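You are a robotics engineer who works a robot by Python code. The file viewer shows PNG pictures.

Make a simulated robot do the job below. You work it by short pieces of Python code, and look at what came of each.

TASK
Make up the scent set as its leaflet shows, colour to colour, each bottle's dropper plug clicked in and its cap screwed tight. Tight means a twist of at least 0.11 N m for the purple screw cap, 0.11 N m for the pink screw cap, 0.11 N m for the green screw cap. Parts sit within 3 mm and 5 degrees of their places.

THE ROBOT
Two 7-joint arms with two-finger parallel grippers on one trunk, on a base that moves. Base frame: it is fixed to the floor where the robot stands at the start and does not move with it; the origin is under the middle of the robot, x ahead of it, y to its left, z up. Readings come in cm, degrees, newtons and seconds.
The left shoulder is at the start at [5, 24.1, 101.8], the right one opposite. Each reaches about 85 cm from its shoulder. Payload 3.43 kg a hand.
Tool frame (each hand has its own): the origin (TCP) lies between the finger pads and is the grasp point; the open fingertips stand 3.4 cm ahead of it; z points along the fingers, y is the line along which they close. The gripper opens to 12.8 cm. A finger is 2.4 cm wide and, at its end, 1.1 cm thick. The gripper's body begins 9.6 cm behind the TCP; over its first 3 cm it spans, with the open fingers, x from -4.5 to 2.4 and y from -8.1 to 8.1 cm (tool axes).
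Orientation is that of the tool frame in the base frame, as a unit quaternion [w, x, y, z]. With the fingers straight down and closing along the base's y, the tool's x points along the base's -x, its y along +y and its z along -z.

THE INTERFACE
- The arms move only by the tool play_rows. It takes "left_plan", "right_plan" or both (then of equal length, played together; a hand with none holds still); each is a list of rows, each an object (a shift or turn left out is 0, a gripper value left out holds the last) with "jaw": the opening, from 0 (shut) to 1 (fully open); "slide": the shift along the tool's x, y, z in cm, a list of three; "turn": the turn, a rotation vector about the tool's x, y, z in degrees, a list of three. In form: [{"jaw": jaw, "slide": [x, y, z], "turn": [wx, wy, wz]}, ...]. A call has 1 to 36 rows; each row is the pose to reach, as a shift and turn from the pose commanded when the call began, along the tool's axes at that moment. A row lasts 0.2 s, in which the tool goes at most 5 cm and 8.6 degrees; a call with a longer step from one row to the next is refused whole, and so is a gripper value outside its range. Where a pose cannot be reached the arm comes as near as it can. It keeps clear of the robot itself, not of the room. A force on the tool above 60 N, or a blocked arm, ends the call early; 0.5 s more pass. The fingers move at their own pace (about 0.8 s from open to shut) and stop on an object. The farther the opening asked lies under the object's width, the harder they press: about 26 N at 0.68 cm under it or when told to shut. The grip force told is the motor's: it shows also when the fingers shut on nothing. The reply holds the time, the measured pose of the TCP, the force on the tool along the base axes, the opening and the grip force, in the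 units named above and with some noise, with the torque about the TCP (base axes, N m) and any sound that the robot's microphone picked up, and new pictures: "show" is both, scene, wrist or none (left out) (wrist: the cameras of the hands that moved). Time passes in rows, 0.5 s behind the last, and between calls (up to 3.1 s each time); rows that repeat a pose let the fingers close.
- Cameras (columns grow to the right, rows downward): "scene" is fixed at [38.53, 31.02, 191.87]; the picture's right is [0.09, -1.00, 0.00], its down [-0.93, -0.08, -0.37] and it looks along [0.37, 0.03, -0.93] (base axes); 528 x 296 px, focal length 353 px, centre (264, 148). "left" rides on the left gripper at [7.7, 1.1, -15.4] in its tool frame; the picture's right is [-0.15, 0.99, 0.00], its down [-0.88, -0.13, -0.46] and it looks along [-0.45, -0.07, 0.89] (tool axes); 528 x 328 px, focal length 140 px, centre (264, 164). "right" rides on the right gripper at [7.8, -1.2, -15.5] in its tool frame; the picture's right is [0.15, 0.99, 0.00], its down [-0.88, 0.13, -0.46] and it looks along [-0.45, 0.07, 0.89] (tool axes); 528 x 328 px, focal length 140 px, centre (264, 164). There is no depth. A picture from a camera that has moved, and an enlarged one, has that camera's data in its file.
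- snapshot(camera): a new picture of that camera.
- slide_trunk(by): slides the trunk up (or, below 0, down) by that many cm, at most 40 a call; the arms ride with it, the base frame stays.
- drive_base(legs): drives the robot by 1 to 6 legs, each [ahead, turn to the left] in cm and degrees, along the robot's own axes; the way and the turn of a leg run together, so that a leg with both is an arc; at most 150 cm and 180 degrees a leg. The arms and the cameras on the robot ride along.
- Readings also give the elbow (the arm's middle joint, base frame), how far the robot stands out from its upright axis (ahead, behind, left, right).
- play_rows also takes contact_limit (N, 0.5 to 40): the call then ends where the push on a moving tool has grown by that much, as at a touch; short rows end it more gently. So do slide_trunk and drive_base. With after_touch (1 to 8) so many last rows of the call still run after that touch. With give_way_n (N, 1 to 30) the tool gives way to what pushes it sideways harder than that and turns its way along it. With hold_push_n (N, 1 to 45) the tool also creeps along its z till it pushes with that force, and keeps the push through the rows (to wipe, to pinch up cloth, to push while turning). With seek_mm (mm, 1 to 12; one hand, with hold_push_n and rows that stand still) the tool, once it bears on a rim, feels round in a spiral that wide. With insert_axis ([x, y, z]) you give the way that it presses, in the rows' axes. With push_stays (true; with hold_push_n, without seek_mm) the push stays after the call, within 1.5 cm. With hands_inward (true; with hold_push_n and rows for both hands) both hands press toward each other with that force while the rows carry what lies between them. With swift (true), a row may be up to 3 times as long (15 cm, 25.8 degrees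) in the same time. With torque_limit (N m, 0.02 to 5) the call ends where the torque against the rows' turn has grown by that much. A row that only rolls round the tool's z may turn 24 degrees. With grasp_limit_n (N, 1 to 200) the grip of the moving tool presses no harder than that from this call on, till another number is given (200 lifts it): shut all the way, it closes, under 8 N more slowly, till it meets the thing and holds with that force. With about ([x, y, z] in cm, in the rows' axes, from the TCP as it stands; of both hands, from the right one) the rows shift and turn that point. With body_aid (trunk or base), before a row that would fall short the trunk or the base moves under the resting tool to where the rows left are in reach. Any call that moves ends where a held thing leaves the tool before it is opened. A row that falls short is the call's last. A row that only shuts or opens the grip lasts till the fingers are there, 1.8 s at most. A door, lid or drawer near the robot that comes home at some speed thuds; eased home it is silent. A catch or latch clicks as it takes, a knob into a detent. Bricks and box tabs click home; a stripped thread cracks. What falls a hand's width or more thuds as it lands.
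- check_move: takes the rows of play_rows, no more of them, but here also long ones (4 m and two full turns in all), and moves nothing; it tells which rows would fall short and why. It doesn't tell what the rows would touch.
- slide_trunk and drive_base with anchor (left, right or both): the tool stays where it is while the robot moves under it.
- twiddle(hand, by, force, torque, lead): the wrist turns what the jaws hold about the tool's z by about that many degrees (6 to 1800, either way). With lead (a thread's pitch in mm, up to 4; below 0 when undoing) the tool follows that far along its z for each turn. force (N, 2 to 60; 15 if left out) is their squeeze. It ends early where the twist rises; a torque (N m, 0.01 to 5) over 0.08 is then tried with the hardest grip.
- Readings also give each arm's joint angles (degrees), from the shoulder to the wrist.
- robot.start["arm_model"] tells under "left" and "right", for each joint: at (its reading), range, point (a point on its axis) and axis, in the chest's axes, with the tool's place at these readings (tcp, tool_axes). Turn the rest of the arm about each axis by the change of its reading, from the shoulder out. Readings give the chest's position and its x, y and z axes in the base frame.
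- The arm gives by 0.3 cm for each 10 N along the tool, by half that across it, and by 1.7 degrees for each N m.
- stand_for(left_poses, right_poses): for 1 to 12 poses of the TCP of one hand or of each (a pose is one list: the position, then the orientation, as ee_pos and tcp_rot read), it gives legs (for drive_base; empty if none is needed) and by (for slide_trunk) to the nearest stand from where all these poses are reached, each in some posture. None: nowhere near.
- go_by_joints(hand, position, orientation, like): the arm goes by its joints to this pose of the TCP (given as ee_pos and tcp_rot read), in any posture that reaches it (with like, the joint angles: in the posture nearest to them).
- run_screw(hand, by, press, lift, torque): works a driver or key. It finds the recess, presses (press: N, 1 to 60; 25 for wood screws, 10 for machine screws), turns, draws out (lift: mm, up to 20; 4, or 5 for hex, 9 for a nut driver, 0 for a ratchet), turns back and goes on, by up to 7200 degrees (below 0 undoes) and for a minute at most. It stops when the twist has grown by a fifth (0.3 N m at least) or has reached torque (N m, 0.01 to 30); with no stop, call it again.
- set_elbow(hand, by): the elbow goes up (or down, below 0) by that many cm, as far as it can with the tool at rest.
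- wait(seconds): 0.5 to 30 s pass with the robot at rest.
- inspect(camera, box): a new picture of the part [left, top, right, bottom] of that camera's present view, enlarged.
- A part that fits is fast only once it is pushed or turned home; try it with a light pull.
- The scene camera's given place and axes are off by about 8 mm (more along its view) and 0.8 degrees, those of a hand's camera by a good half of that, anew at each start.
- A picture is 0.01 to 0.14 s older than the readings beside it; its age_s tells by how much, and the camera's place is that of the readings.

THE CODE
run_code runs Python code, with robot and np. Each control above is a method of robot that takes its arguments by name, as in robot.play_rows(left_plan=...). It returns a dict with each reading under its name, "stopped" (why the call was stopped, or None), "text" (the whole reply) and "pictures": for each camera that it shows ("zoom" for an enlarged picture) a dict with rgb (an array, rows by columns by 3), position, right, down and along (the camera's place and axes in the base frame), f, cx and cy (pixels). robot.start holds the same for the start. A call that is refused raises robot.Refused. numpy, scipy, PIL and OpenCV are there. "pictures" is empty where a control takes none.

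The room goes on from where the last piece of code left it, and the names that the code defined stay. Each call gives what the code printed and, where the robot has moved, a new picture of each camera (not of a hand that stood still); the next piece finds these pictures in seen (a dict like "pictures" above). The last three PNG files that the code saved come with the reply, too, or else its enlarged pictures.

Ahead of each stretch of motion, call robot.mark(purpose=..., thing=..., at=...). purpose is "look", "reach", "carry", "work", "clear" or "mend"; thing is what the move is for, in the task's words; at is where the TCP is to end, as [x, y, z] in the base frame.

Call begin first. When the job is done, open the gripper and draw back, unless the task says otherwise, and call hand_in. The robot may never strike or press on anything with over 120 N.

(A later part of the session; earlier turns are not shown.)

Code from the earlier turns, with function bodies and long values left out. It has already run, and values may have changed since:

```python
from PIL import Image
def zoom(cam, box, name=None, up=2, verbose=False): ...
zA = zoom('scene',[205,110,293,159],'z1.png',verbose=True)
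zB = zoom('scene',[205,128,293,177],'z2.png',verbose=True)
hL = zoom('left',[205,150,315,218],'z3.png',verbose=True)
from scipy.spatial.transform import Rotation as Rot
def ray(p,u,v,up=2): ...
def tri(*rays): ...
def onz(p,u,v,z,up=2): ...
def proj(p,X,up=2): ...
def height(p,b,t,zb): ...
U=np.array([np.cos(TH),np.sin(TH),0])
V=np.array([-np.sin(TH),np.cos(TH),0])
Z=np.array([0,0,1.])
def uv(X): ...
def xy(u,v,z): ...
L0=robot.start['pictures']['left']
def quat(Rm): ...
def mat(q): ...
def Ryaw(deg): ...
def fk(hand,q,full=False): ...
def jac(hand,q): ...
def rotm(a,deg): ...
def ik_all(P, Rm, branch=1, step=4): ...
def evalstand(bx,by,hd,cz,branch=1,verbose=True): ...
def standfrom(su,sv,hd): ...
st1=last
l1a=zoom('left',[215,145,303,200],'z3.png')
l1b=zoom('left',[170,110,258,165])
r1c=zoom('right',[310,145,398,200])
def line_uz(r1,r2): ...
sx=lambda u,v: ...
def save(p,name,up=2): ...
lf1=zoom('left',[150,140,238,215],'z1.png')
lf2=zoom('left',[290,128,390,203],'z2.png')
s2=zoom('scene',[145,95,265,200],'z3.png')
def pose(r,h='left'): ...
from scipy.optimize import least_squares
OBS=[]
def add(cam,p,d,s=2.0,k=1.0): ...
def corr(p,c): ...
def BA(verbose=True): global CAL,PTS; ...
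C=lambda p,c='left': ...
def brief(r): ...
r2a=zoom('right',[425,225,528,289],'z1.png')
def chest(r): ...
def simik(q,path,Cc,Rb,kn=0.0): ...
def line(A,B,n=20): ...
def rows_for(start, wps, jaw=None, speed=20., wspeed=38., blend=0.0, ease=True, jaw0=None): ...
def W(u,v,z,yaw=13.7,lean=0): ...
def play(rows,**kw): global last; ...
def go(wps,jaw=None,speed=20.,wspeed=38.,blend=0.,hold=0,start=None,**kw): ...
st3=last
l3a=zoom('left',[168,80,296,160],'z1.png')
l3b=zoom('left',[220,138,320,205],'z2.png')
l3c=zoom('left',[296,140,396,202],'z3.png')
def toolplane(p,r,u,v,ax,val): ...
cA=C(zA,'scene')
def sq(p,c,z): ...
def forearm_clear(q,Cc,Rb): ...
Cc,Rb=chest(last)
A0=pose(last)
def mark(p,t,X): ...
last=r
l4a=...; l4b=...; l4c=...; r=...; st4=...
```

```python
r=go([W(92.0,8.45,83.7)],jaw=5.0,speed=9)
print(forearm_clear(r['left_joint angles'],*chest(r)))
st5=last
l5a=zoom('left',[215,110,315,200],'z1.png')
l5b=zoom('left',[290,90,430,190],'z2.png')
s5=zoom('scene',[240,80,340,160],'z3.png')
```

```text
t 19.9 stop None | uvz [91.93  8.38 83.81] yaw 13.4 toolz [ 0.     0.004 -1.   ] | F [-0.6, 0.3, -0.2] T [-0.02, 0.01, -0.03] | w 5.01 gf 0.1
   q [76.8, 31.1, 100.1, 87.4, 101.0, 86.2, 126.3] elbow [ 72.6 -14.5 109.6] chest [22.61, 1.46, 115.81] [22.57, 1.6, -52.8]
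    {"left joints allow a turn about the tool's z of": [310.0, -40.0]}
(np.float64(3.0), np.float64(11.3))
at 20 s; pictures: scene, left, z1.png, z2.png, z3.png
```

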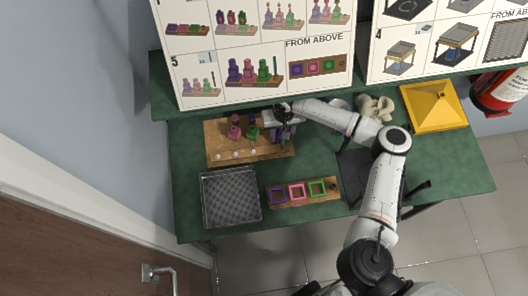

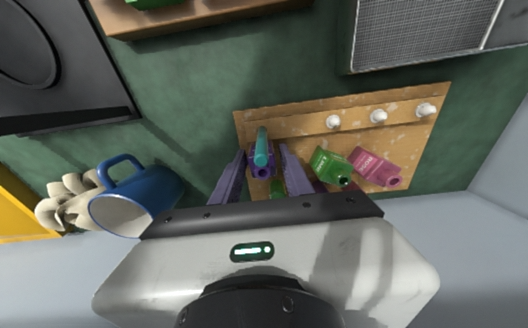

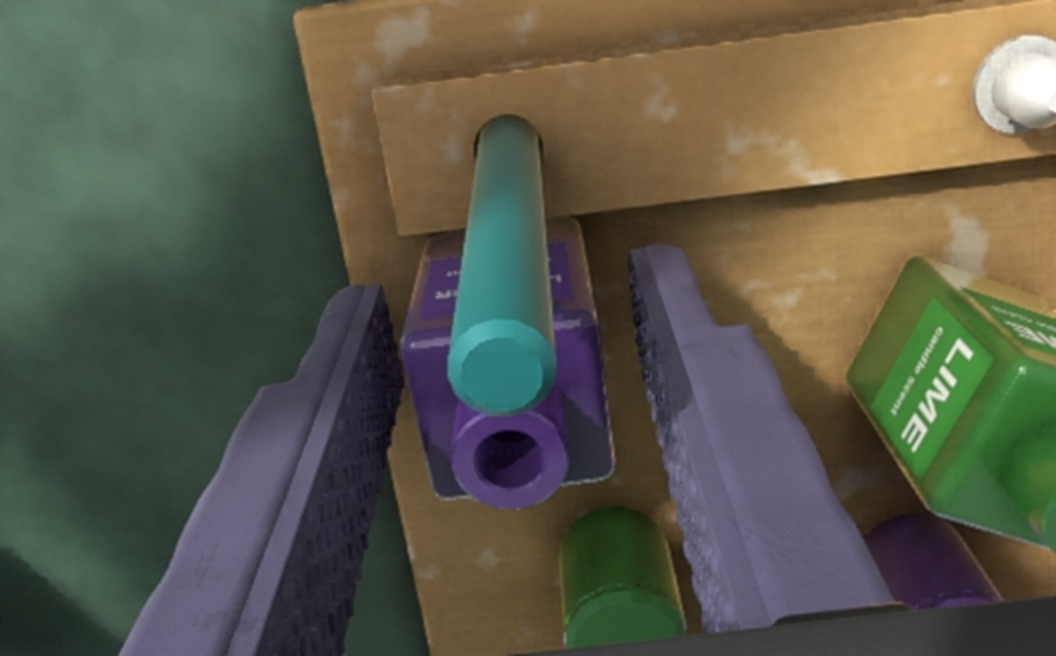

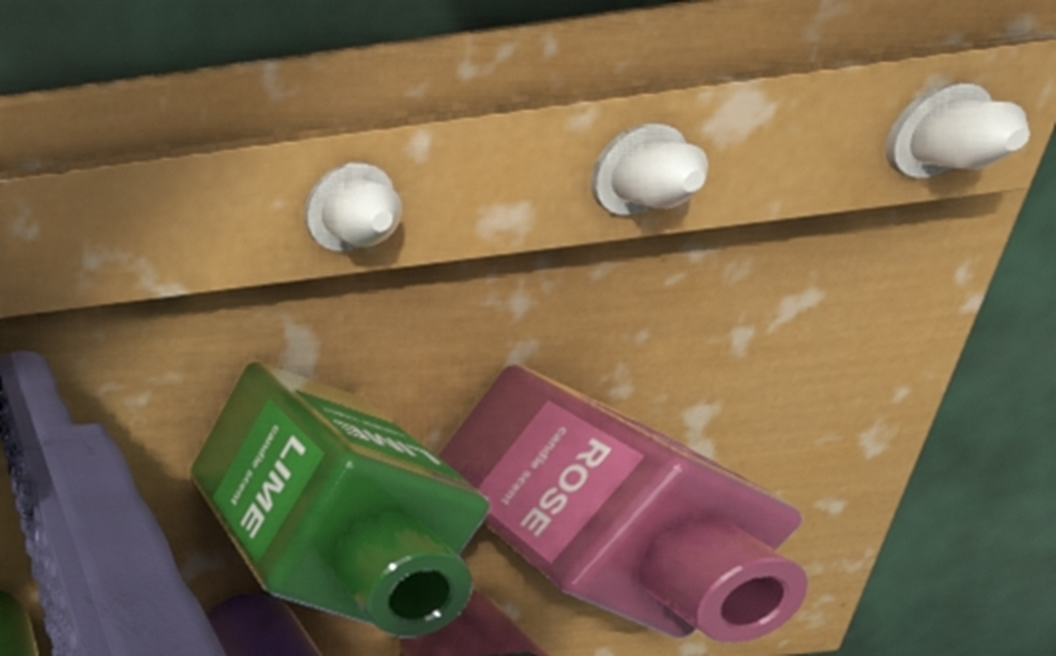

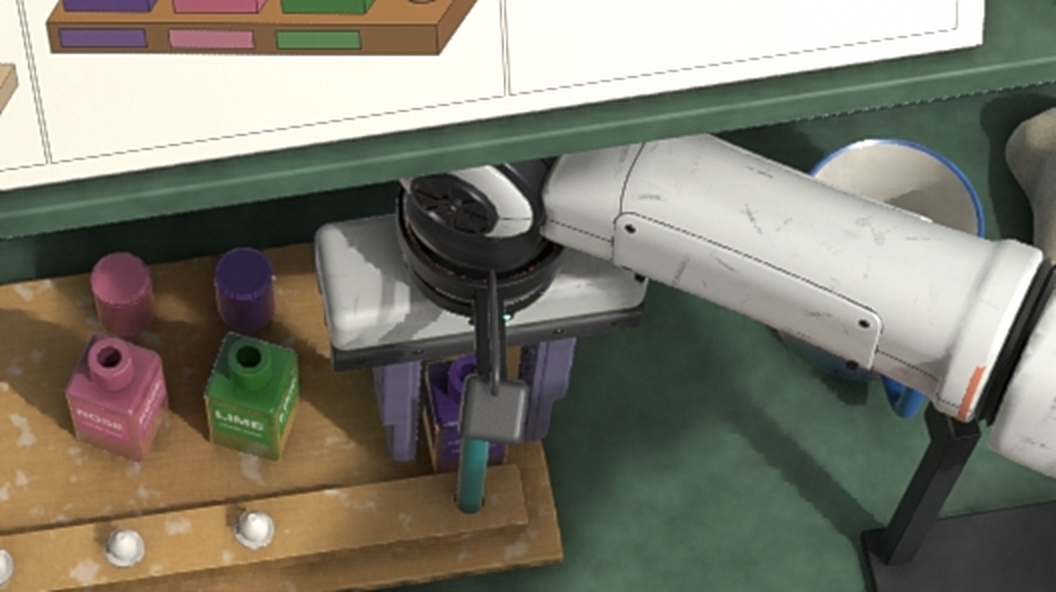

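```python
import cv2
from scipy.ndimage import map_coordinates, gaussian_filter
def circ(p,X,rad,span=0.12,arc=(0,360),it=3,show=None,sign=0):
    """fit a horizontal circle (height X[2]) to image edges; p is a corrected picture"""
    im=gaussian_filter(np.array(p['rgb'],float),(0.7,0.7,0)); X=np.array(X,float); B=np.c_[p['right'],p['down'],p['along']]
    th=np.radians(np.linspace(*arc,72,endpoint=False)); D=np.cos(th)[:,None]*U+np.sin(th)[:,None]*V
    def pj(Pw):
        d=(Pw-p['position'])@B; return p['cx']+p['f']*d[...,0]/d[...,2], p['cy']+p['f']*d[...,1]/d[...,2]
    for k in range(it):
        sp=span if k==0 else min(span,0.07)
        rs=np.linspace(rad-sp,rad+sp,41); Pw=X+D[:,None,:]*rs[None,:,None]; a,b=pj(Pw)
        val=np.stack([map_coordinates(im[...,c],[b-.5,a-.5],order=3,mode='nearest') for c in range(3)],-1)
        g=np.gradient(val,axis=1); g=np.linalg.norm(g,axis=2) if sign==0 else sign*g.sum(2)
        E=X+D*rs[g.argmax(1)][:,None]; wgt=np.sqrt(np.clip(g.max(1)/np.median(g.max(1)),0,1))
        s=least_squares(lambda x:(np.linalg.norm(E[:,:2]-x[:2],axis=1)-x[2])*wgt,[X[0],X[1],rad],loss='cauchy',f_scale=0.015)
        X[:2]=s.x[:2]; rad=s.x[2]
    if show is not None:
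        a,b=pj(X+D*rad)
        for x,y in zip(a[::2],b[::2]): cv2.circle(show,(int(x*2),int(y*2)),1,(255,255,0),-1)
    return X,rad,np.median(np.abs(s.fun))
def big(p): return cv2.resize(np.array(p['rgb']).astype(np.uint8),None,fx=2,fy=2,interpolation=cv2.INTER_CUBIC)
def put(im,n): Image.fromarray(im).save(n)
def addcirc(p,n,pt,z,rad,**kw):
    c=C(p); X,rr,e=circ(c,onz(c,*pt,z),rad,**kw); px=proj(c,X); print(n,uv(X),round(rr,3),round(e,3),px); add('left',p,{n:px},1.5); return X
addcirc(l5a,'vneck',(509,458),85.8,0.53); addcirc(l5b,'gneck',(420,594),85.8,0.53); addcirc(l5b,'pneck',(752,599),85.8,0.53)
add('left',l5a,dict(bFR=(294,12),rFR=(372,90),rBR=(399,236),rod=(502,373)))
add('left',l5b,dict(tip3=(381,221),tip2=(694,180),tip1=(1017,138),bBL=(839,649),rBL=(1025,188)))
BA()
r=play([{'jaw':0.0}])
st6=last; l6=zoom('left',[215,125,315,195],'z1.png')
```

```text
vneck [91.945  8.399 85.8  ] 0.542 0.007 [508.616 459.708]
gneck [94.408 17.882 85.8  ] 0.527 0.008 [419.745 595.558]
pneck [95.421 23.956 85.8  ] 0.527 0.006 [752.284 601.369]
rms 0.4367305165274339
scene [-0.153  0.283  0.75   0.335 -0.297  0.891] [0.38  0.267 0.178 0.137 0.191 0.115]
left [ 0.152 -0.11  -0.781  0.238  0.093 -0.392] [0.058 0.056 0.159 0.113 0.108 0.123]
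right [ 0.182  0.405  0.62   0.322 -0.022  0.677] [0.15  0.161 0.208 0.143 0.162 0.115]
big [] fix [[0.4, -0.3], [0.3, 0.3], [0.1, 0.0], [-0.3, -0.0], [-0.2, 0.2], [-0.4, 0.1], [1.2, -0.1], [0.6, -0.0], [0.4, 0.1]]
bBL [103.84  34.54  78.33] [0.13 0.11 0.21]
bBR [103.46   4.7   78.24] [0.15 0.1  0.23]
bFL [86.05 34.86 78.22] [0.11 0.1  0.21]
bFR [85.56  4.95 78.13] [0.1  0.07 0.19]
gBL [74.47  3.1  81.38] [0.08 0.06 0.18]
gBR [74.46 -1.83 81.4 ] [0.09 0.07 0.19]
gFL [69.54  3.13 81.36] [0.08 0.06 0.18]
gFR [69.53 -1.79 81.39] [0.08 0.06 0.18]
gcap [99.41  9.91 81.77] [0.22 0.08 0.37]
gneck [94.5  17.95 85.75] [0.1  0.07 0.18]
lf1 [ 87.84  24.25 116.78] [0.13 0.15 0.17]
lf2 [ 88.72  11.37 118.36] [0.14 0.14 0.18]
lf3 [ 89.77  23.51 120.17] [0.14 0.16 0.17]
pBL [74.46  9.51 81.42] [0.08 0.06 0.18]
pBR [74.48  4.57 81.35] [0.08 0.06 0.18]
pFL [69.54  9.51 81.36] [0.08 0.06 0.19]
pFR [69.54  4.57 81.35] [0.08 0.06 0.18]
pcap [101.37  23.12  81.77] [0.27 0.1  0.46]
pneck [95.54 24.08 85.73] [0.1  0.08 0.17]
rBL [90.43 33.25 79.55] [0.11 0.08 0.18]
rBR [90.    6.36 79.51] [0.1  0.07 0.19]
rFL [87.46 33.37 79.45] [0.1  0.08 0.18]
rFR [87.03  6.43 79.48] [0.1  0.06 0.18]
rod [88.51  8.9  89.87] [0.13 0.06 0.26]
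sBL [75.74 16.53 79.84] [0.09 0.07 0.19]
sBR [75.69 -6.53 79.74] [0.09 0.07 0.19]
sFL [68.29 16.6  79.65] [0.08 0.07 0.18]
sFR [68.26 -6.48 79.74] [0.09 0.07 0.2 ]
tFL [65.39 37.45 81.7 ] [0.14 0.16 0.22]
tFR [65.28 19.72 81.66] [0.14 0.13 0.22]
tip1 [88.89 30.85 81.17] [0.1  0.09 0.18]
tip2 [88.79 24.86 81.17] [0.1  0.09 0.19]
tip3 [88.73 18.85 81.13] [0.1  0.09 0.2 ]
tube [71.94 -4.67 81.97] [0.09 0.07 0.19]
vBL [74.47 15.86 81.46] [0.08 0.06 0.19]
vBR [74.48 10.96 81.39] [0.08 0.06 0.18]
vFL [69.56 15.93 81.35] [0.08 0.07 0.19]
vFR [69.54 11.   81.31] [0.08 0.06 0.19]
vcap [100.64  17.39  81.87] [0.25 0.08 0.41]
vneck [91.99  8.42 85.8 ] [0.15 0.06 0.27]
t 21.0 stop None | uvz [91.93  8.39 83.8 ] yaw 13.4 toolz [ 0.     0.004 -1.   ] | F [0.4, -0.2, 0.1] T [0.0, 0.0, -0.03] | w 3.37 gf 26.0
   q [76.8, 31.1, 100.1, 87.5, 101.0, 86.2, 126.3] elbow [ 72.6 -14.5 109.6] chest [22.61, 1.46, 115.81] [22.57, 1.6, -52.8]
    {'left_mean force': [0.09, 0.19, 0.07], 'right_mean force': [-0.07, -0.13, -0.02], "left joints allow a turn about the tool's z of": [310.0, -40.0]}
at 21 s; pictures: scene, left, z1.png
```

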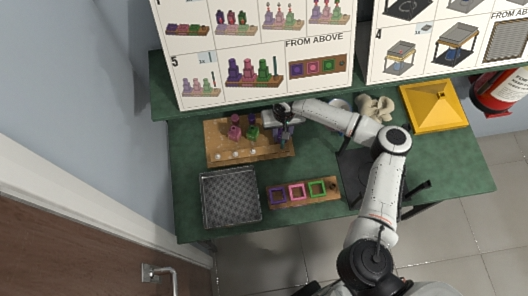

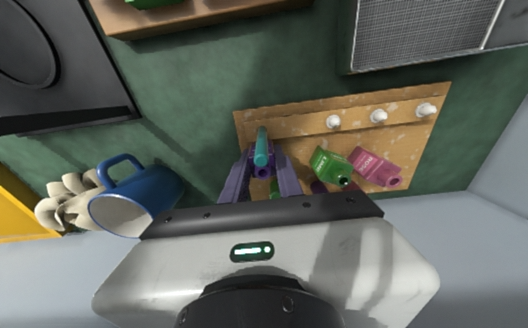

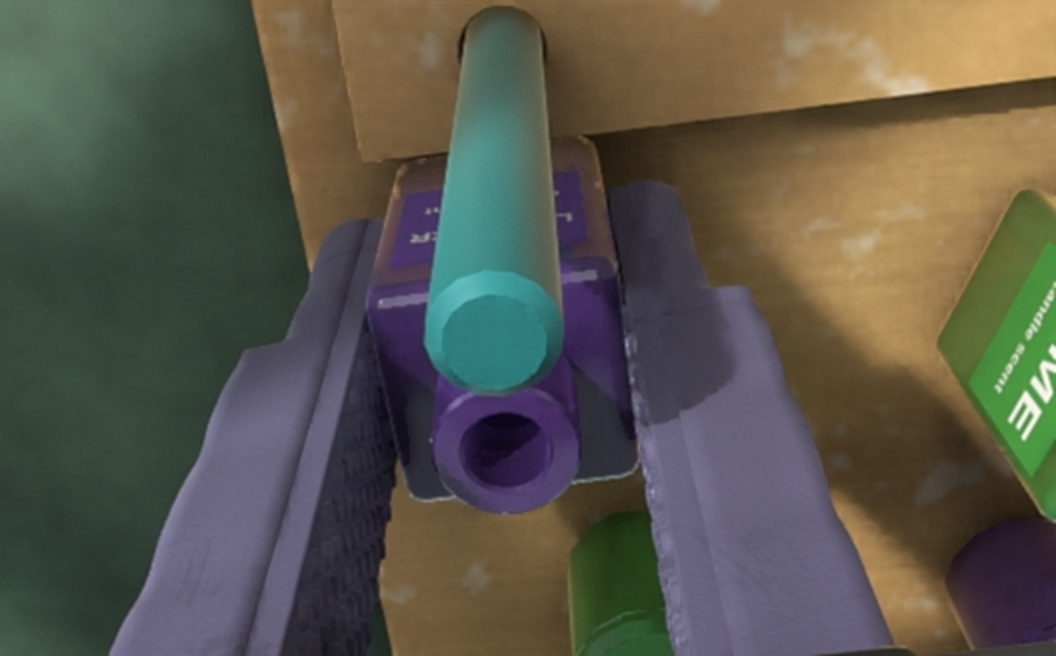

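```python
def inhand(p,r,pt,ztool,rad,**kw):
    P,Rm=pose(r); c=C(p); X,rr,e=circ(c,onz(c,*pt,P[2]-ztool) if pt is not None else P+Rm@[0,0,ztool],rad,**kw); t=Rm.T@(X-P); print('in hand',t,round(rr,3),round(e,3),'world',uv(X)); return t
inhand(l6,st6,(506,450),-2.0,0.53)
mark('carry','purple bottle',xy(72.0,13.45,85.3))
r=go([W(92.0,8.4,85.5),W(91.8,12.8,85.5),W(90.5,13.7,85.5),W(80.3,13.6,85.5),W(77.3,13.5,87.8),W(72.0,13.44,87.5)],speed=9,blend=0.7)
st7=last; l7=zoom('left',[215,115,315,195],'z1.png'); l7b=zoom('left',[150,110,270,200],'z2.png'); s7=zoom('scene',[250,165,338,214],'z3.png')
t=inhand(l7,st7,None,-2.0,0.53)
```

```text
in hand [-0.022  0.056 -2.   ] 0.544 0.012 world [91.953  8.434 85.8  ]
t 24.6 stop None | uvz [72.19 13.32 87.38] yaw 13.3 toolz [ 0.002  0.004 -1.   ] | F [0.6, 0.2, -1.8] T [0.03, -0.01, 0.01] | w 3.37 gf 26.0
   q [77.3, 26.1, 100.9, 131.2, 102.1, 93.4, 88.2] elbow [ 70.9 -16.8 109.7] chest [22.62, 1.47, 115.77] [22.57, 1.6, -52.8]
    {"left joints allow a turn about the tool's z of": [260.0, -80.0]}
in hand [-0.035 -0.013 -2.   ] 0.677 0.021 world [72.219 13.302 89.38 ]
at 25 s; pictures: scene, left, z1.png, z2.png, z3.png
```

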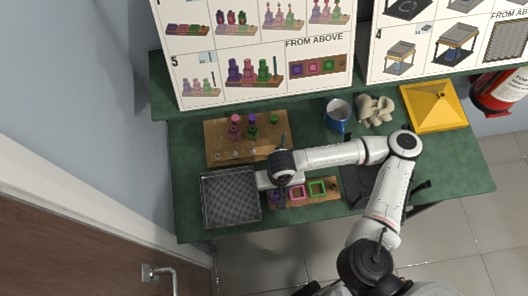

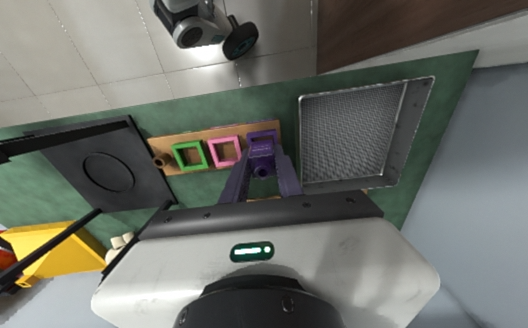

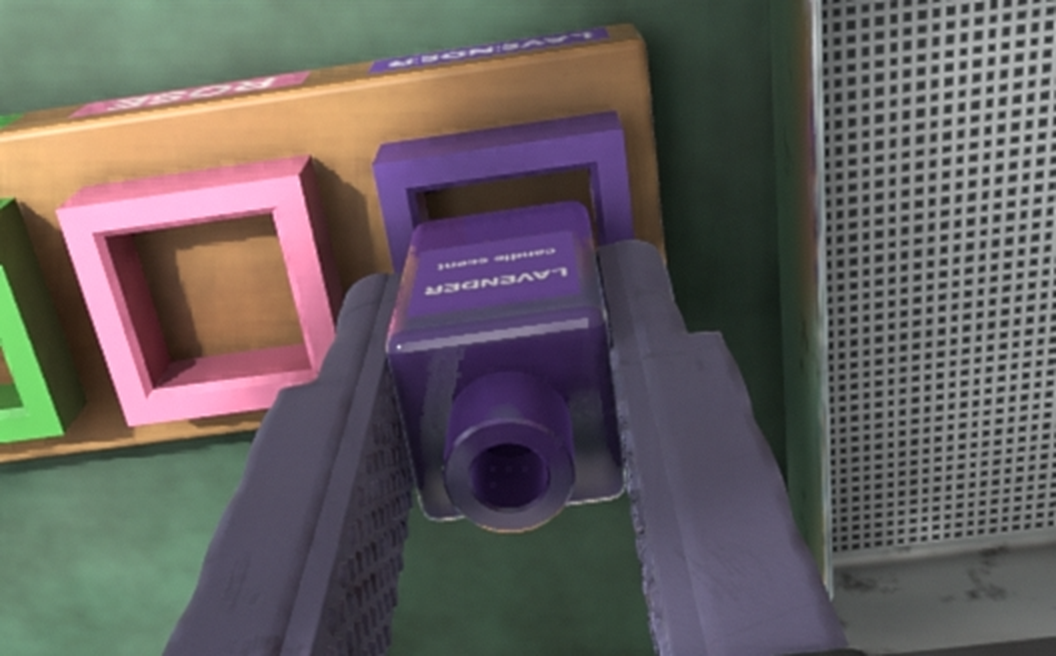

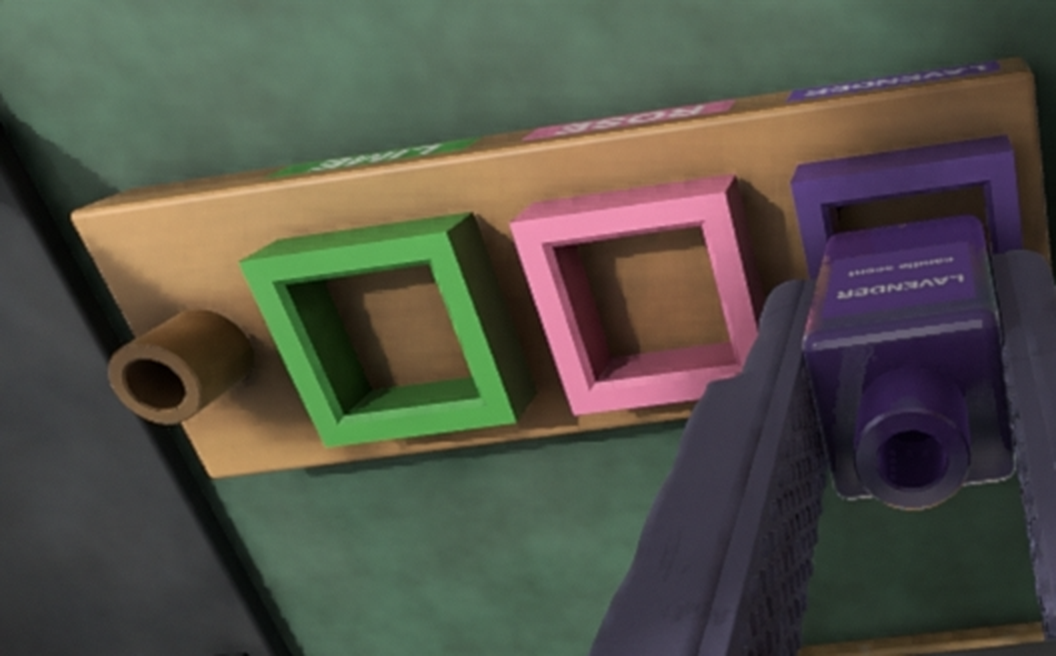

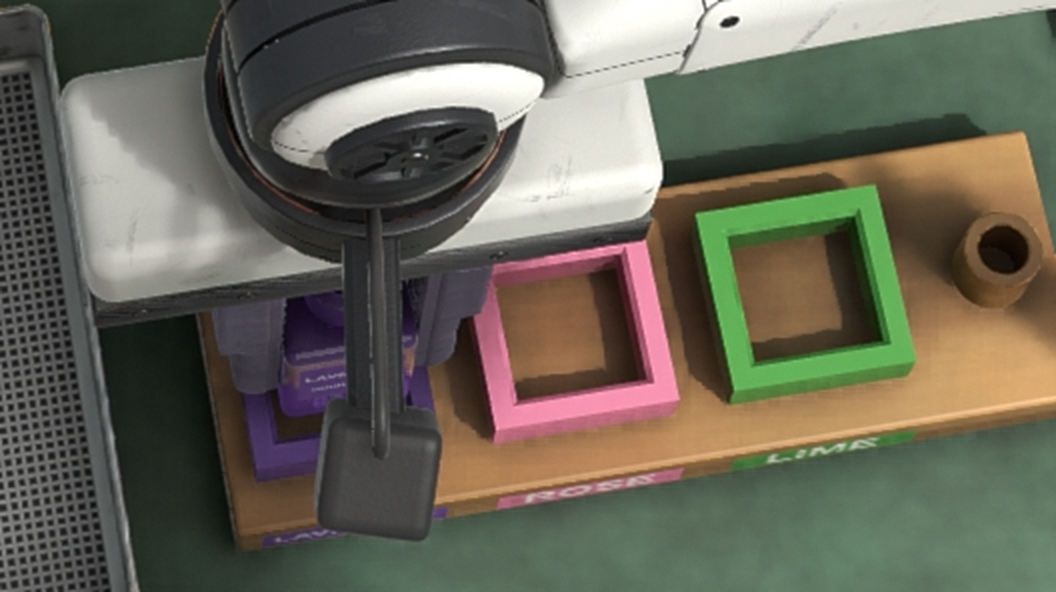

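```python
o7=dict(vFR=(374,165),vFL=(622,129),pFR=(57,210),pFL=(300,175),pBR=(130,426))
o7b=dict(gFR=(241,262),gFL=(446,231),gBL=(515,423),gBR=(326,447),pFR=(511,222),pFL=(724,191),pBR=(576,416),sFR=(71,216),sBR=(213,478),tube=(154,384))
for p,o in [(l7,o7),(l7b,o7b)]:
    for n,pt in o.items(): print(n,uv(onz(C(p),*pt,PTS[n][2]))-uv(PTS[n]))
add('left',l7,{k:v for k,v in o7.items() if k[0]=='v'}); add('left',l7b,o7b)
inhand(l7,st7,(509,477),-2.0,0.53,span=0.06); inhand(l7,st7,(509,477),-2.0,0.9,span=0.08)
def draw(im,p,pts,col=(255,255,0),closed=True):
    a=np.array([proj(p,X) for X in pts])-0.5; cv2.polylines(im,[np.round(a*8).astype(np.int32)],closed,col,1,cv2.LINE_AA,3)
def sqr(Cn,Rm,h): return [Cn+Rm@[a*h,b*h,0] for a,b in [(1,1),(1,-1),(-1,-1),(-1,1)]]
im=big(l7); P,Rm=pose(st7); c=C(l7)
draw(im,c,sqr(P+Rm@[-0.03,0.02,5.55],Rm,1.7)); draw(im,c,sqr(P+Rm@[-0.03,0.02,-0.1],Rm,1.7))
draw(im,c,sqr(xy(72.0,13.44,81.38),Ryaw(13.7),2.47),(0,255,255)); draw(im,c,sqr(xy(72.0,13.44,81.38),Ryaw(13.7),1.87),(0,255,255))
put(im,'z1.png')
```

```text
vFR [0.167 0.159 0.   ]
vFL [0.137 0.095 0.   ]
pFR [0.14 0.19 0.  ]
pFL [0.141 0.182 0.   ]
pBR [0.111 0.183 0.   ]
gFR [0.135 0.23  0.   ]
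gFL [0.106 0.156 0.   ]
gBL [0.106 0.144 0.   ]
gBR [0.084 0.222 0.   ]
pFR [0.117 0.215 0.   ]
pFL [0.111 0.138 0.   ]
pBR [0.138 0.196 0.   ]
sFR [0.145 0.194 0.   ]
sBR [0.123 0.254 0.   ]
tube [0.139 0.199 0.   ]
in hand [-0.158  0.168 -1.999] 0.534 0.011 world [72.343 13.481 89.38 ]
in hand [-0.208  0.183 -1.999] 0.912 0.01 world [72.394 13.496 89.38 ]
at 25 s; pictures: z1.png
```

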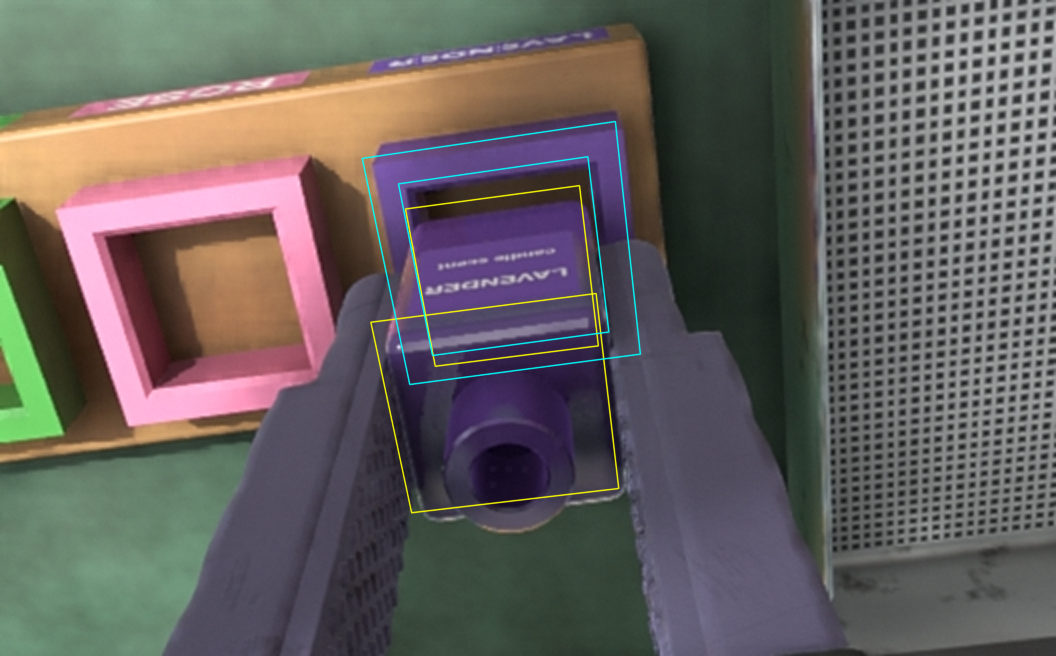

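```python
for nm,p,r_ in [('l1a',l1a,st1),('l3a',l3a,st3),('l3b',l3b,st3),('l4a',l4a,st4),('l4b',l4b,st4),('l5a',l5a,st5),('l5b',l5b,st5),('l6',l6,st6),('l7',l7,st7),('l7b',l7b,st7),('seen',seen['left'],st7)]:
    P,Rm=pose(r_); print(nm,Rm.T@(p['position']-P),Rm.T@p['right'],Rm.T@p['along'],p['f'],p['cx'],p['cy'])
r=robot.snapshot(camera='left'); print(r['text'],r.keys()); p=r['pictures']['left']; print(p['position'],l7['position'])
```

```text
l1a [  7.704   1.199 -15.552] [-0.149  0.989  0.   ] [-0.454 -0.068  0.888] 833.2 293.8 113.3
l3a [  7.661   1.072 -15.5  ] [-0.147  0.989 -0.002] [-0.452 -0.065  0.89 ] 572.9 395.2 344.4
l3b [  7.661   1.072 -15.5  ] [-0.147  0.989 -0.002] [-0.452 -0.065  0.89 ] 684.0 234.6 127.3
l4a [  7.727   1.051 -15.555] [-0.146  0.989 -0.   ] [-0.453 -0.066  0.889] 539.2 221.6 189.1
l4b [  7.727   1.051 -15.555] [-0.146  0.989 -0.   ] [-0.453 -0.066  0.889] 409.2 305.0 421.7
l5a [  7.715   1.176 -15.379] [-0.145  0.989 -0.   ] [-0.45  -0.066  0.891] 509.2 260.4 196.8
l5b [  7.715   1.176 -15.379] [-0.145  0.989 -0.   ] [-0.45  -0.066  0.891] 458.3 -50.9 242.7
l6 [  7.737   1.171 -15.369] [-0.144  0.99  -0.   ] [-0.451 -0.066  0.89 ] 654.7 259.3 182.7
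l7 [  7.565   1.283 -15.344] [-0.144  0.99   0.001] [-0.45  -0.067  0.89 ] 572.9 259.9 200.9
l7b [  7.565   1.283 -15.344] [-0.144  0.99   0.001] [-0.45  -0.067  0.89 ] 509.2 460.8 196.8
seen [  7.565   1.283 -15.344] [-0.144  0.99   0.001] [-0.45  -0.067  0.89 ] 139.7 264.0 164.0
taken dict_keys(['stopped', 'text', 'taken', 'pictures'])
[ 59.3   29.48 102.71] [ 59.3   29.48 102.71]
at 25 s; pictures: none, as the robot has not moved
```

```python
pairs=[(hL,robot.start),(l1a,st1),(l1b,st1),(lf1,st1),(lf2,st1),(l3a,st3),(l3b,st3),(l3c,st3),(l4a,st4),(l4b,st4),(l4c,st4),(l5a,st5),(l5b,st5),(l6,st6),(l7,st7),(l7b,st7)]
uniq=[(L0,robot.start),(l1a,st1),(l3a,st3),(l4a,st4),(l5a,st5),(l7,st7)]
MP=np.mean([pose(r)[1].T@(p['position']-pose(r)[0]) for p,r in uniq],0)
MB=Rot.from_matrix([pose(r)[1].T@np.c_[p['right'],p['down'],p['along']] for p,r in uniq]).mean().as_matrix()
print(MP,MB.T)
def resid():
    for nm,ps in [('1',[l1a,l1b]),('3',[l3a,l3b,l3c]),('4',[l4a,l4b,l4c]),('5',[l5a,l5b]),('7',[l7,l7b])]:
        d=[uv(onz(C(o[1]),o[3],o[4],PTS[o[2]][2])-PTS[o[2]])[:2] for o in OBS if any(o[1] is p for p in ps) and o[2] in PTS]
        print(nm,np.mean(d,0),np.std(d,0))
BA(False); resid()
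def rebase(p,r):
    if 'orig' not in p: p['orig']={k:p[k] for k in ('position','right','down','along')}
    P,Rm=pose(r); p['position']=P+Rm@MP; p['right'],p['down'],p['along']=(Rm@MB).T; return p
for p,r_ in pairs: rebase(p,r_)
BA(False); resid()
for k in 'vpg': print(k,uv(np.mean([PTS[k+c] for c in ('FL','FR','BL','BR')],0)))
```

```text
[  7.69   1.15 -15.45] [[-0.146  0.989 -0.   ]
 [-0.88  -0.13  -0.456]
 [-0.451 -0.066  0.89 ]]
rms 0.45626463032412895
scene [-0.07   0.282  0.772  0.344 -0.34   0.939] [0.378 0.266 0.178 0.137 0.19  0.115]
left [ 0.131 -0.127 -0.805  0.201  0.097 -0.341] [0.058 0.055 0.158 0.112 0.109 0.122]
right [0.168 0.384 0.626 0.306 0.006 0.703] [0.15  0.159 0.207 0.142 0.162 0.117]
big [] fix [[0.4, -0.4], [0.3, 0.2], [0.2, 0.1], [-0.2, 0.0], [-0.2, 0.2], [-0.3, 0.0], [1.2, -0.1], [0.5, -0.1], [0.4, 0.0]]
1 [ 0.081 -0.057] [0.058 0.031]
3 [-0.02  0.05] [0.032 0.024]
4 [-0.007 -0.058] [0.025 0.018]
5 [-0.075 -0.059] [0.026 0.032]
7 [0.094 0.144] [0.015 0.03 ]
rms 0.4484156086313959
scene [-0.098  0.324  0.795  0.37  -0.325  0.901] [0.378 0.266 0.178 0.137 0.191 0.114]
left [ 0.139 -0.135 -0.886  0.094  0.065 -0.381] [0.058 0.056 0.16  0.109 0.112 0.12 ]
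right [ 0.235  0.432  0.575  0.313 -0.022  0.696] [0.152 0.16  0.208 0.143 0.164 0.117]
big [] fix [[0.5, -0.2], [0.4, 0.3], [0.5, 0.0], [0.0, -0.1], [0.1, 0.4], [-0.1, 0.2], [1.1, -0.1], [0.4, -0.1], [0.1, 0.1]]
1 [-0.029  0.05 ] [0.057 0.04 ]
3 [-0.046  0.076] [0.025 0.021]
4 [-0.015  0.033] [0.033 0.046]
5 [ 0.036 -0.053] [0.023 0.023]
7 [ 0.017 -0.034] [0.019 0.018]
v [72.024 13.444 81.495]
p [72.014  7.061 81.47 ]
g [72.006  0.676 81.486]
at 25 s; pictures: none, as the robot has not moved
```

```python
def look(box,name=None): return rebase(zoom('left',box,name),last)
ZN=np.mean([PTS[k+'neck'][2] for k in 'vpg']); print('neck z',ZN)
t=inhand(l7,st7,(509,477),83.8-ZN,0.53,span=0.06); t6=inhand(l6,st6,(506,450),83.8-ZN,0.53)
SOCK={k:uv(np.mean([PTS[k+c] for c in ('FL','FR','BL','BR')],0)) for k in 'vpg'}
u0,v0=SOCK['v'][0]+t[0],SOCK['v'][1]-0.03
print(u0,v0)
r=go([W(u0,v0,87.3,13.75),W(u0,v0,85.0,13.75)],speed=1.8,contact_limit=5)
print(r['text'])
l8=look([215,115,315,195],'z1.png')
```

```text
neck z 85.849370644512
in hand [-0.116  0.007 -2.049] 0.542 0.01 world [72.3   13.32  89.429]
in hand [-0.116 -0.007 -2.049] 0.552 0.013 world [92.047  8.37  85.849]
71.9077914099091 13.413935436577743
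t 26.4 stop stopped in row 6 (left hand): the force on the tool changed by as much as was asked; the commanded pose now lies on the row's line, as far along as the tool got | uvz [71.95 13.41 86.36] yaw 13.9 toolz [-0.001 -0.006 -1.   ] | F [0.9, -0.7, -1.2] T [-0.02, -0.03, -0.02] | w 3.37 gf 26.1
   q [77.1, 27.0, 103.1, 131.0, 103.3, 92.5, 87.7] elbow [ 71.2 -16.4 109.5] chest [22.62, 1.46, 115.77] [22.57, 1.6, -52.8]
    {"left joints allow a turn about the tool's z of": [260.0, -80.0], 'stopped in row 6 (left hand)': "the force on the tool changed by as much as was asked; the commanded pose now lies on the row's line, as far along as the tool got"}
clock: 26.4
left_ee_pos: [66.73, 30.07, 86.36]
left_tcp_rot: [0.0, -0.121, 0.993, -0.003]
left_ft_force: [0.9, -0.7, -1.2]
left_torque: [-0.02, -0.03, -0.02]
left_grip_width: 3.37
left_grasp_force: 26.1
left_joint angles: [77.1, 27.0, 103.1, 131.0, 103.3, 92.5, 87.7]
left_elbow: [73.08, 0.9, 109.52]
right_ee_pos: [45.84, -35.83, 118.42]
right_tcp_rot: [-0.003, 0.445, 0.896, 0.001]
right_ft_force: [0.7, 0.0, -0.5]
right_torque: [0.0, 0.03, -0.01]
right_grip_width: 12.8
right_grasp_force: 0.1
right_joint angles: [114.1, 11.9, -74.3, 74.0, -70.9, 115.4, -110.2]
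right_elbow: [19.69, -41.89, 128.69]
left joints allow a turn about the tool's z of: [260.0, -80.0]
trunk travel left (down, up): [-32.9, 7.2]
robot x, y, heading: [22.57, 1.6, -52.8]
stands out: [48.4, 28.0, 57.2, 35.5]
chest position: [22.62, 1.46, 115.77]
chest axes: [[0.6051, -0.7961, -0.0001], [0.7961, 0.6051, -0.0001], [0.0001, 0.0, 1.0]]
stopped in row 6 (left hand): the force on the tool changed by as much as was asked; the commanded pose now lies on the row's line, as far along as the tool got
at 26 s; pictures: scene, left, z1.png
```

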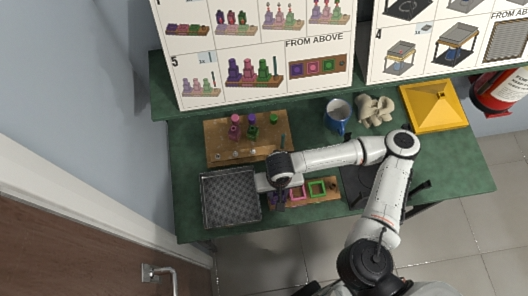

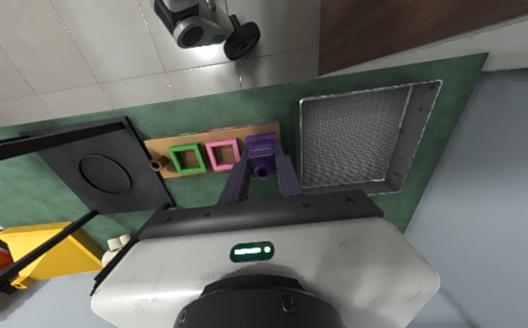

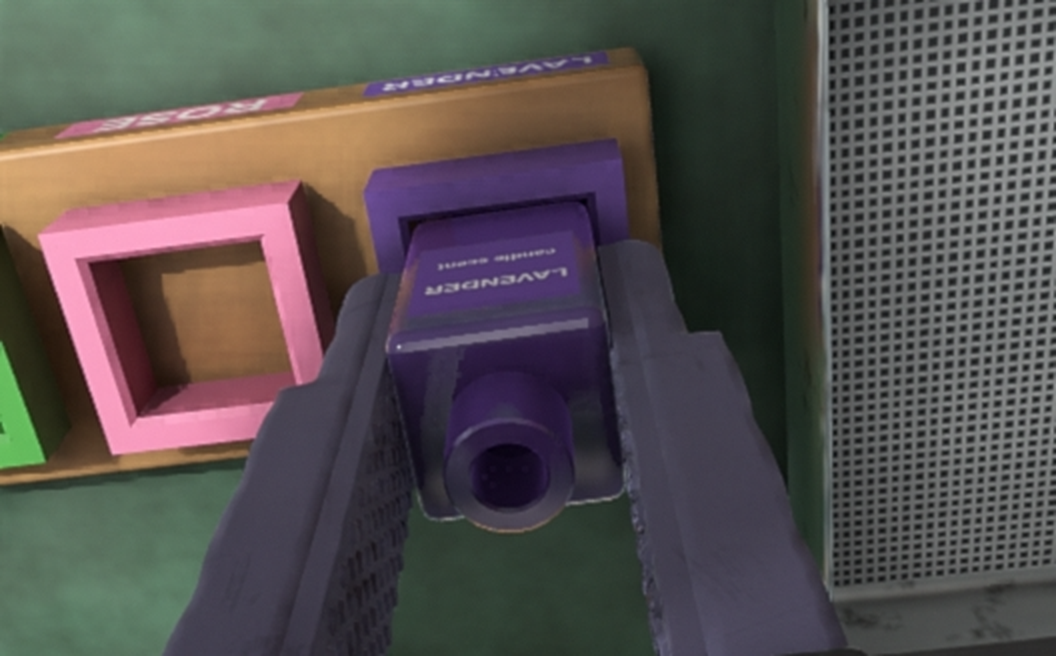

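```python
for n,pt in dict(vFR=(364,192),vFL=(622,156),pFR=(39,237),pFL=(289,201),pBR=(114,455)).items(): print(n,uv(onz(C(l8),*pt,PTS[n][2]))-uv(PTS[n]))
def down(d,step=0.3,**kw):
    n=int(np.ceil(d/step)); return play([{'slide':[0,0,d*(i+1)/n]} for i in range(n)],**kw)
r=down(1.4,0.3,contact_limit=7)
l9=look([215,115,315,195],'z1.png'); s9=zoom('scene',[260,165,348,214],'z2.png')
```

```text
vFR [ 0.054 -0.119  0.   ]
vFL [-0.004 -0.12   0.   ]
pFR [ 0.101 -0.109  0.   ]
pFL [ 0.04 -0.07  0.  ]
pBR [ 0.039 -0.086  0.   ]
t 27.6 stop None | uvz [71.76 13.56 85.11] yaw 13.9 toolz [-0.    -0.004 -1.   ] | F [0.6, -1.0, 0.5] T [0.06, 0.0, -0.03] | w 3.37 gf 26.3
   q [76.7, 26.5, 105.7, 130.5, 105.2, 90.7, 88.1] elbow [ 71.1 -16.5 108.8] chest [22.6, 1.46, 115.78] [22.57, 1.6, -52.8]
    {"left joints allow a turn about the tool's z of": [270.0, -80.0]}
at 28 s; pictures: scene, left, z1.png, z2.png
```

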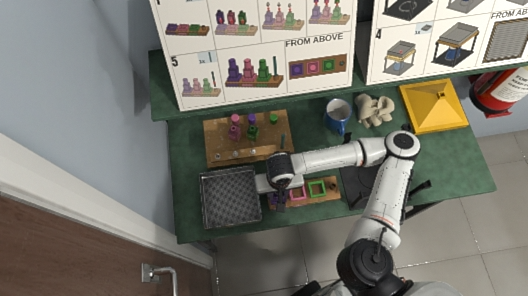

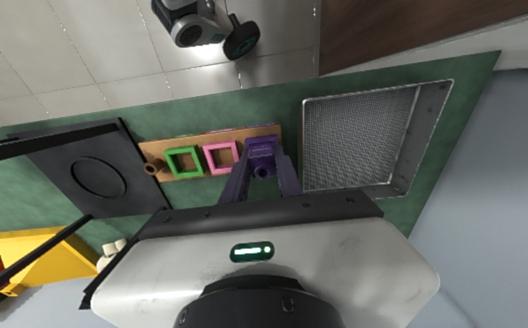

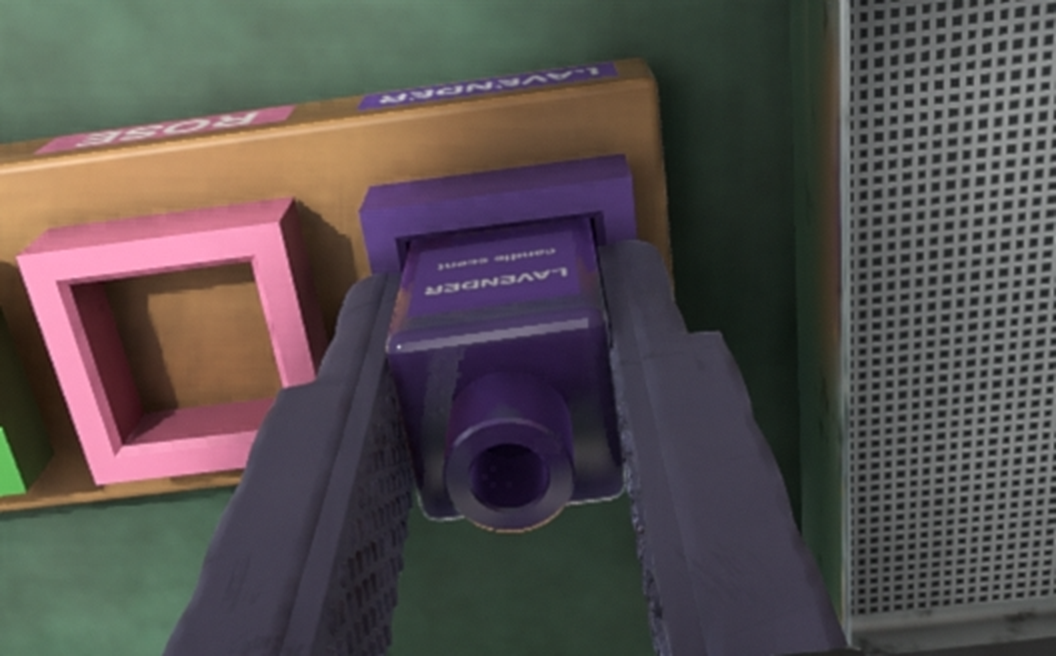

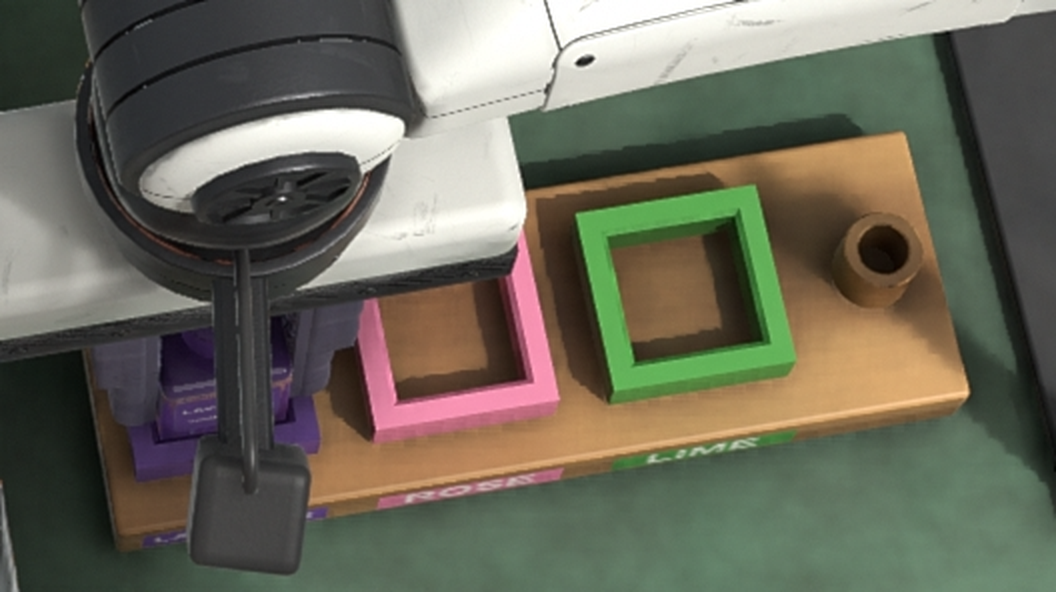

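```python
for n,pt in dict(vFR=(359,212),vFL=(632,175),pFR=(16,260),pFL=(282,222),pBR=(98,485)).items(): print(n,uv(onz(C(l9),*pt,PTS[n][2]))-uv(PTS[n]), uv(onz(C({**l9,**l9['orig']}),*pt,PTS[n][2]))-uv(PTS[n]))
r=robot.wait(seconds=0.5); brief(r); last=r
```

```text
vFR [-0.133  0.11   0.   ] [0.062 0.07  0.   ]
vFL [-0.175  0.122  0.   ] [0.017 0.123 0.   ]
pFR [-0.072  0.106  0.   ] [0.127 0.017 0.   ]
pFL [-0.132  0.195  0.   ] [0.064 0.143 0.   ]
pBR [-0.163  0.163  0.   ] [0.074 0.078 0.   ]
t 28.1 stop None | uvz [71.76 13.56 85.11] yaw 13.9 toolz [-0.    -0.002 -1.   ] | F [0.1, -0.6, 1.4] T [0.05, -0.01, -0.02] | w 3.37 gf 26.3
   q [76.7, 26.5, 105.7, 130.5, 105.2, 90.7, 88.1] elbow [ 71.1 -16.5 108.8] chest [22.61, 1.45, 115.77] [22.57, 1.6, -52.8]
    {'left_mean force': [-0.04, 0.22, 1.42], 'right_mean force': [0.14, -0.24, -0.09]}
at 28 s; pictures: scene
```

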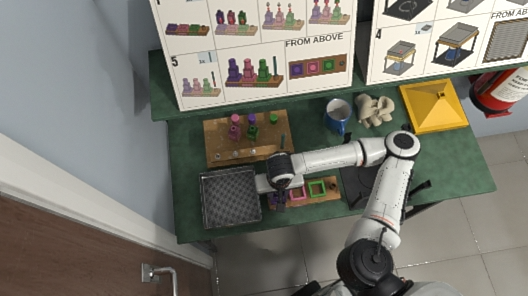

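```python
EST=W(71.89,13.44,85.12,13.8)
def campose(p):
    o=p.get('orig',p); B=np.c_[o['right'],o['down'],o['along']]; Rm=Rot.from_matrix(B@MB.T).as_matrix(); return np.array(o['position'])-Rm@MP,Rm
def mix(A,B,g): return A[0]*(1-g)+B[0]*g, Rot.from_rotvec(Rot.from_matrix(B[1]@A[1].T).as_rotvec()*g).as_matrix()@A[1]
def pstr(A): return f"{uv(A[0]).round(2)} yaw {np.degrees(np.arctan2(-A[1][0,1],A[1][1,1])):.1f} tz {uv(A[1][:,2])[:2].round(3)}"
def meas(r): return mix(pose(r),campose(robot.snapshot(camera='left')['pictures']['left']),0.5)
def play(rows,gain=0.3,**kw):
    global last,EST
    r=robot.play_rows(left_plan=rows,**kw); last=r; brief(r)
    e=rows[-1]; pred=(EST[0]+EST[1]@np.array(e.get('slide',[0,0,0]),float), EST[1]@Rot.from_rotvec(np.radians(e.get('turn',[0,0,0]))).as_matrix())
    m=meas(r)
    if r['stopped'] or 'hold_push_n' in kw or np.linalg.norm(pred[0]-m[0])>0.45:
        Pp=pred[0].copy(); Pp[2]=m[0][2]
        if np.linalg.norm(Pp-m[0])>0.3 or 'seek_mm' in kw: Pp=m[0]
        Rp=pred[1] if np.degrees(Rot.from_matrix(pred[1]@m[1].T).magnitude())<0.8 else m[1]
        pred=(Pp,Rp)
    EST=mix(pred,m,gain); print('    EST',pstr(EST),'| meas-pred',uv(m[0]-pred[0]).round(2),'arm clear',[float(x) for x in forearm_clear(r['left_joint angles'],*chest(r))])
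    return r
def go(wps,jaw=None,speed=20.,wspeed=38.,blend=0.,hold=0,pre=(),post=(),**kw):
    rows,path=rows_for(EST,wps,jaw,speed,wspeed,blend)
    rows=list(pre)+rows+[rows[-1]]*hold+[{**rows[-1],**x} for x in post]
    return play(rows,**kw)
def look(box,name=None):
    p=zoom('left',box,name); p['orig']={k:p[k] for k in ('position','right','down','along')}
    P,Rm=EST; p['position']=P+Rm@MP; p['right'],p['down'],p['along']=(Rm@MB).T; p['tcp']=EST; return p
def inhand(p,pt,ztool,rad,**kw):
    P,Rm=p['tcp']; c=C(p); X,rr,e=circ(c,onz(c,*pt,P[2]-ztool) if pt is not None else P+Rm@[0,0,ztool],rad,**kw); t=Rm.T@(X-P); print('in hand',t,round(rr,3),round(e,3),'world',uv(X)); return t
# obstacles in u,v: name -> (u,v,yaw_rel,hu,hv or None for cylinder,ztop)
OB={'vbot':(72.02,13.44,0,1.7,1.7,85.6),'vneck':(72.02,13.44,0,0.92,None,87.3),
    'gbot':(94.55,17.95,-25.7,1.7,1.7,84.15),'gneck':(94.55,17.95,0,0.92,None,85.85),
    'pbot':(95.58,24.08,-30.3,1.7,1.7,84.15),'pneck':(95.58,24.08,0,0.92,None,85.85),
    'rod':(88.55,8.9,0,0.55,None,90.0),'rack':(88.73,19.87,-0.9,1.5,13.5,79.6),'tray':(74.4,28.6,0,9.3,9.3,81.85),
    'pl1':(88.92,30.85,0,0.65,None,81.3),'pl2':(88.83,24.86,0,0.65,None,81.3),'pl3':(88.75,18.85,0,0.65,None,81.3),
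    'pcap':(101.37,23.12,0,1.35,None,81.95),'vcap':(100.66,17.39,0,1.35,None,81.95),'gcap':(99.42,9.91,0,1.35,None,81.95),
    'stand':(72.0,5.0,0,3.75,11.55,79.8),'socks':(72.0,7.06,0,2.47,8.87,81.5),'tube':(71.95,-4.67,0,1.05,None,82.1),
    'post1':(64.8,-9.6,0,0.9,0.9,94.6),'post2':(83.3,-10.0,0,0.9,0.9,94.6),'mug':(96,-11.3,0,4.6,None,88)}
def dist_ob(Q,o):
    a=np.radians(o[2]); d=Q[:,:2]-o[:2]
    if o[4] is None: h=np.linalg.norm(d,axis=1)-o[3]
    else:
        x=np.abs(d@[np.cos(a),np.sin(a)])-o[3]; y=np.abs(d@[-np.sin(a),np.cos(a)])-o[4]
        h=np.hypot(np.maximum(x,0),np.maximum(y,0))+np.minimum(np.maximum(x,y),0)
    z=Q[:,2]-o[5]; return (np.hypot(np.maximum(h,0),np.maximum(z,0))+np.minimum(np.maximum(h,z),0)).min()
def boxpts(x0,x1,y0,y1,z0,z1,s=0.35): return np.array(np.meshgrid(*[np.linspace(a,b,max(2,int((b-a)/s)+1)) for a,b in ((x0,x1),(y0,y1),(z0,z1))])).reshape(3,-1).T
def handpts(w,held=None):
    h=w/2; f=np.r_[boxpts(-1.2,1.2,h,h+1.1,-0.7,3.4),boxpts(-1.2,1.2,h,h+1.65,-9.6,-0.7,0.6)]
    pts=[f,f*[1,-1,1],boxpts(-4.5,2.4,-7,7,-10.5,-9.6,1.0),boxpts(6,10,-0.8,3,-15,-13.6,1)]
    if held is not None: pts.append(held)
    return np.concatenate(pts)
def check(wps,w,held=None,skip=(),speed=10,wspeed=38,blend=0.,start=None):
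    st=start or EST; rows,path=rows_for(st,wps,None,speed,wspeed,blend); H=handpts(w,held); res={}; dense=[]
    for A,B in zip([st]+path[:-1],path): dense+=line(A,B,5)
    for P,Rm in dense:
        Q=(H@Rm.T+P)@np.c_[U,V,Z]
        for n,o in OB.items():
            if n not in skip: res[n]=min(res.get(n,99),dist_ob(Q,o))
        Wr=uv(P-Rm[:,2]*23.6); res['shelf']=min(res.get('shelf',99),np.hypot(max(86.5-Wr[0]-4.4,0),max(114.1-Wr[2]-3.4,0)))
    o=simik(last['left_joint angles'],path,*chest(last)); fc=np.min([forearm_clear(x[0],*chest(last)) for x in o],0)
    print(len(rows),'rows',{n:round(float(d),2) for n,d in res.items() if d<2.0},'forearm',fc,'q',o[-1][0].round(),'elbow',o[-1][1].round(1))
c=C(l5b)
for nm,a,b,z in [('g bottom front',(191,474),(252,362),78.35),('g top front',(268,592),(349,462),84.1),('p top front',(566,591),(678,467),84.1)]:
    d=onz(c,*b,z)-onz(c,*a,z); print(nm,np.degrees(np.arctan2(d[1],d[0]))-90)
for nm,a,b,z in [('g top left',(349,462),(490,497),84.1),('p top left',(678,467),(800,512),84.1),('p top right',(566,594),(680,637),84.1),('g top right',(272,597),(385,629),84.1)]:
    d=onz(c,*b,z)-onz(c,*a,z); print(nm,np.degrees(np.arctan2(d[1],d[0])))
for n in ['gneck','pneck','tip1','tip2','tip3','rFR','rFL','bFR','bBL','pcap','vcap','gcap','rod','tube','tFR']: print(n,uv(PTS[n]))
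wp=[W(72.3,13.44,85.6),W(76.5,13.5,85.6),W(85,15.6,85.4,0),W(88.8,20.0,85.4,-12),W(90.9,19.7,85.1,-12),W(94.55,17.95,84.0,-12)]
check(wp,4.5,blend=0.8)
```

```text
g bottom front 76.46460647846996
g top front 76.68166394471888
p top front 72.29030319000643
g top left 80.84154289469778
p top left 75.91077162008682
p top right 73.96043522388331
g top right 77.65905736147546
gneck [94.481 17.951 85.857]
pneck [95.514 24.069 85.848]
tip1 [88.886 30.842 81.263]
tip2 [88.787 24.852 81.263]
tip3 [88.721 18.852 81.225]
rFR [87.016  6.443 79.599]
rFL [87.456 33.35  79.53 ]
bFR [85.549  4.959 78.255]
bBL [103.825  34.528  78.455]
pcap [101.408  23.113  81.777]
vcap [100.66   17.389  81.898]
gcap [99.413  9.915 81.83 ]
rod [88.5    8.898 89.922]
tube [71.944 -4.642 82.089]
tFR [65.293 19.677 81.849]
14 rows {'vbot': 0.51, 'vneck': 1.32, 'gbot': 0.55, 'gneck': 1.33, 'pbot': 0.61, 'pneck': 1.15, 'rack': 1.49, 'tray': 0.42, 'pl2': 1.27, 'pl3': 0.37, 'socks': 0.31, 'shelf': 1.63} forearm [ 1.6 11.4] q [ 71.  48. 103.  72. 102.  88.  99.] elbow [ 76.   -5.7 109.3]
at 28 s; pictures: none, as the robot has not moved
```

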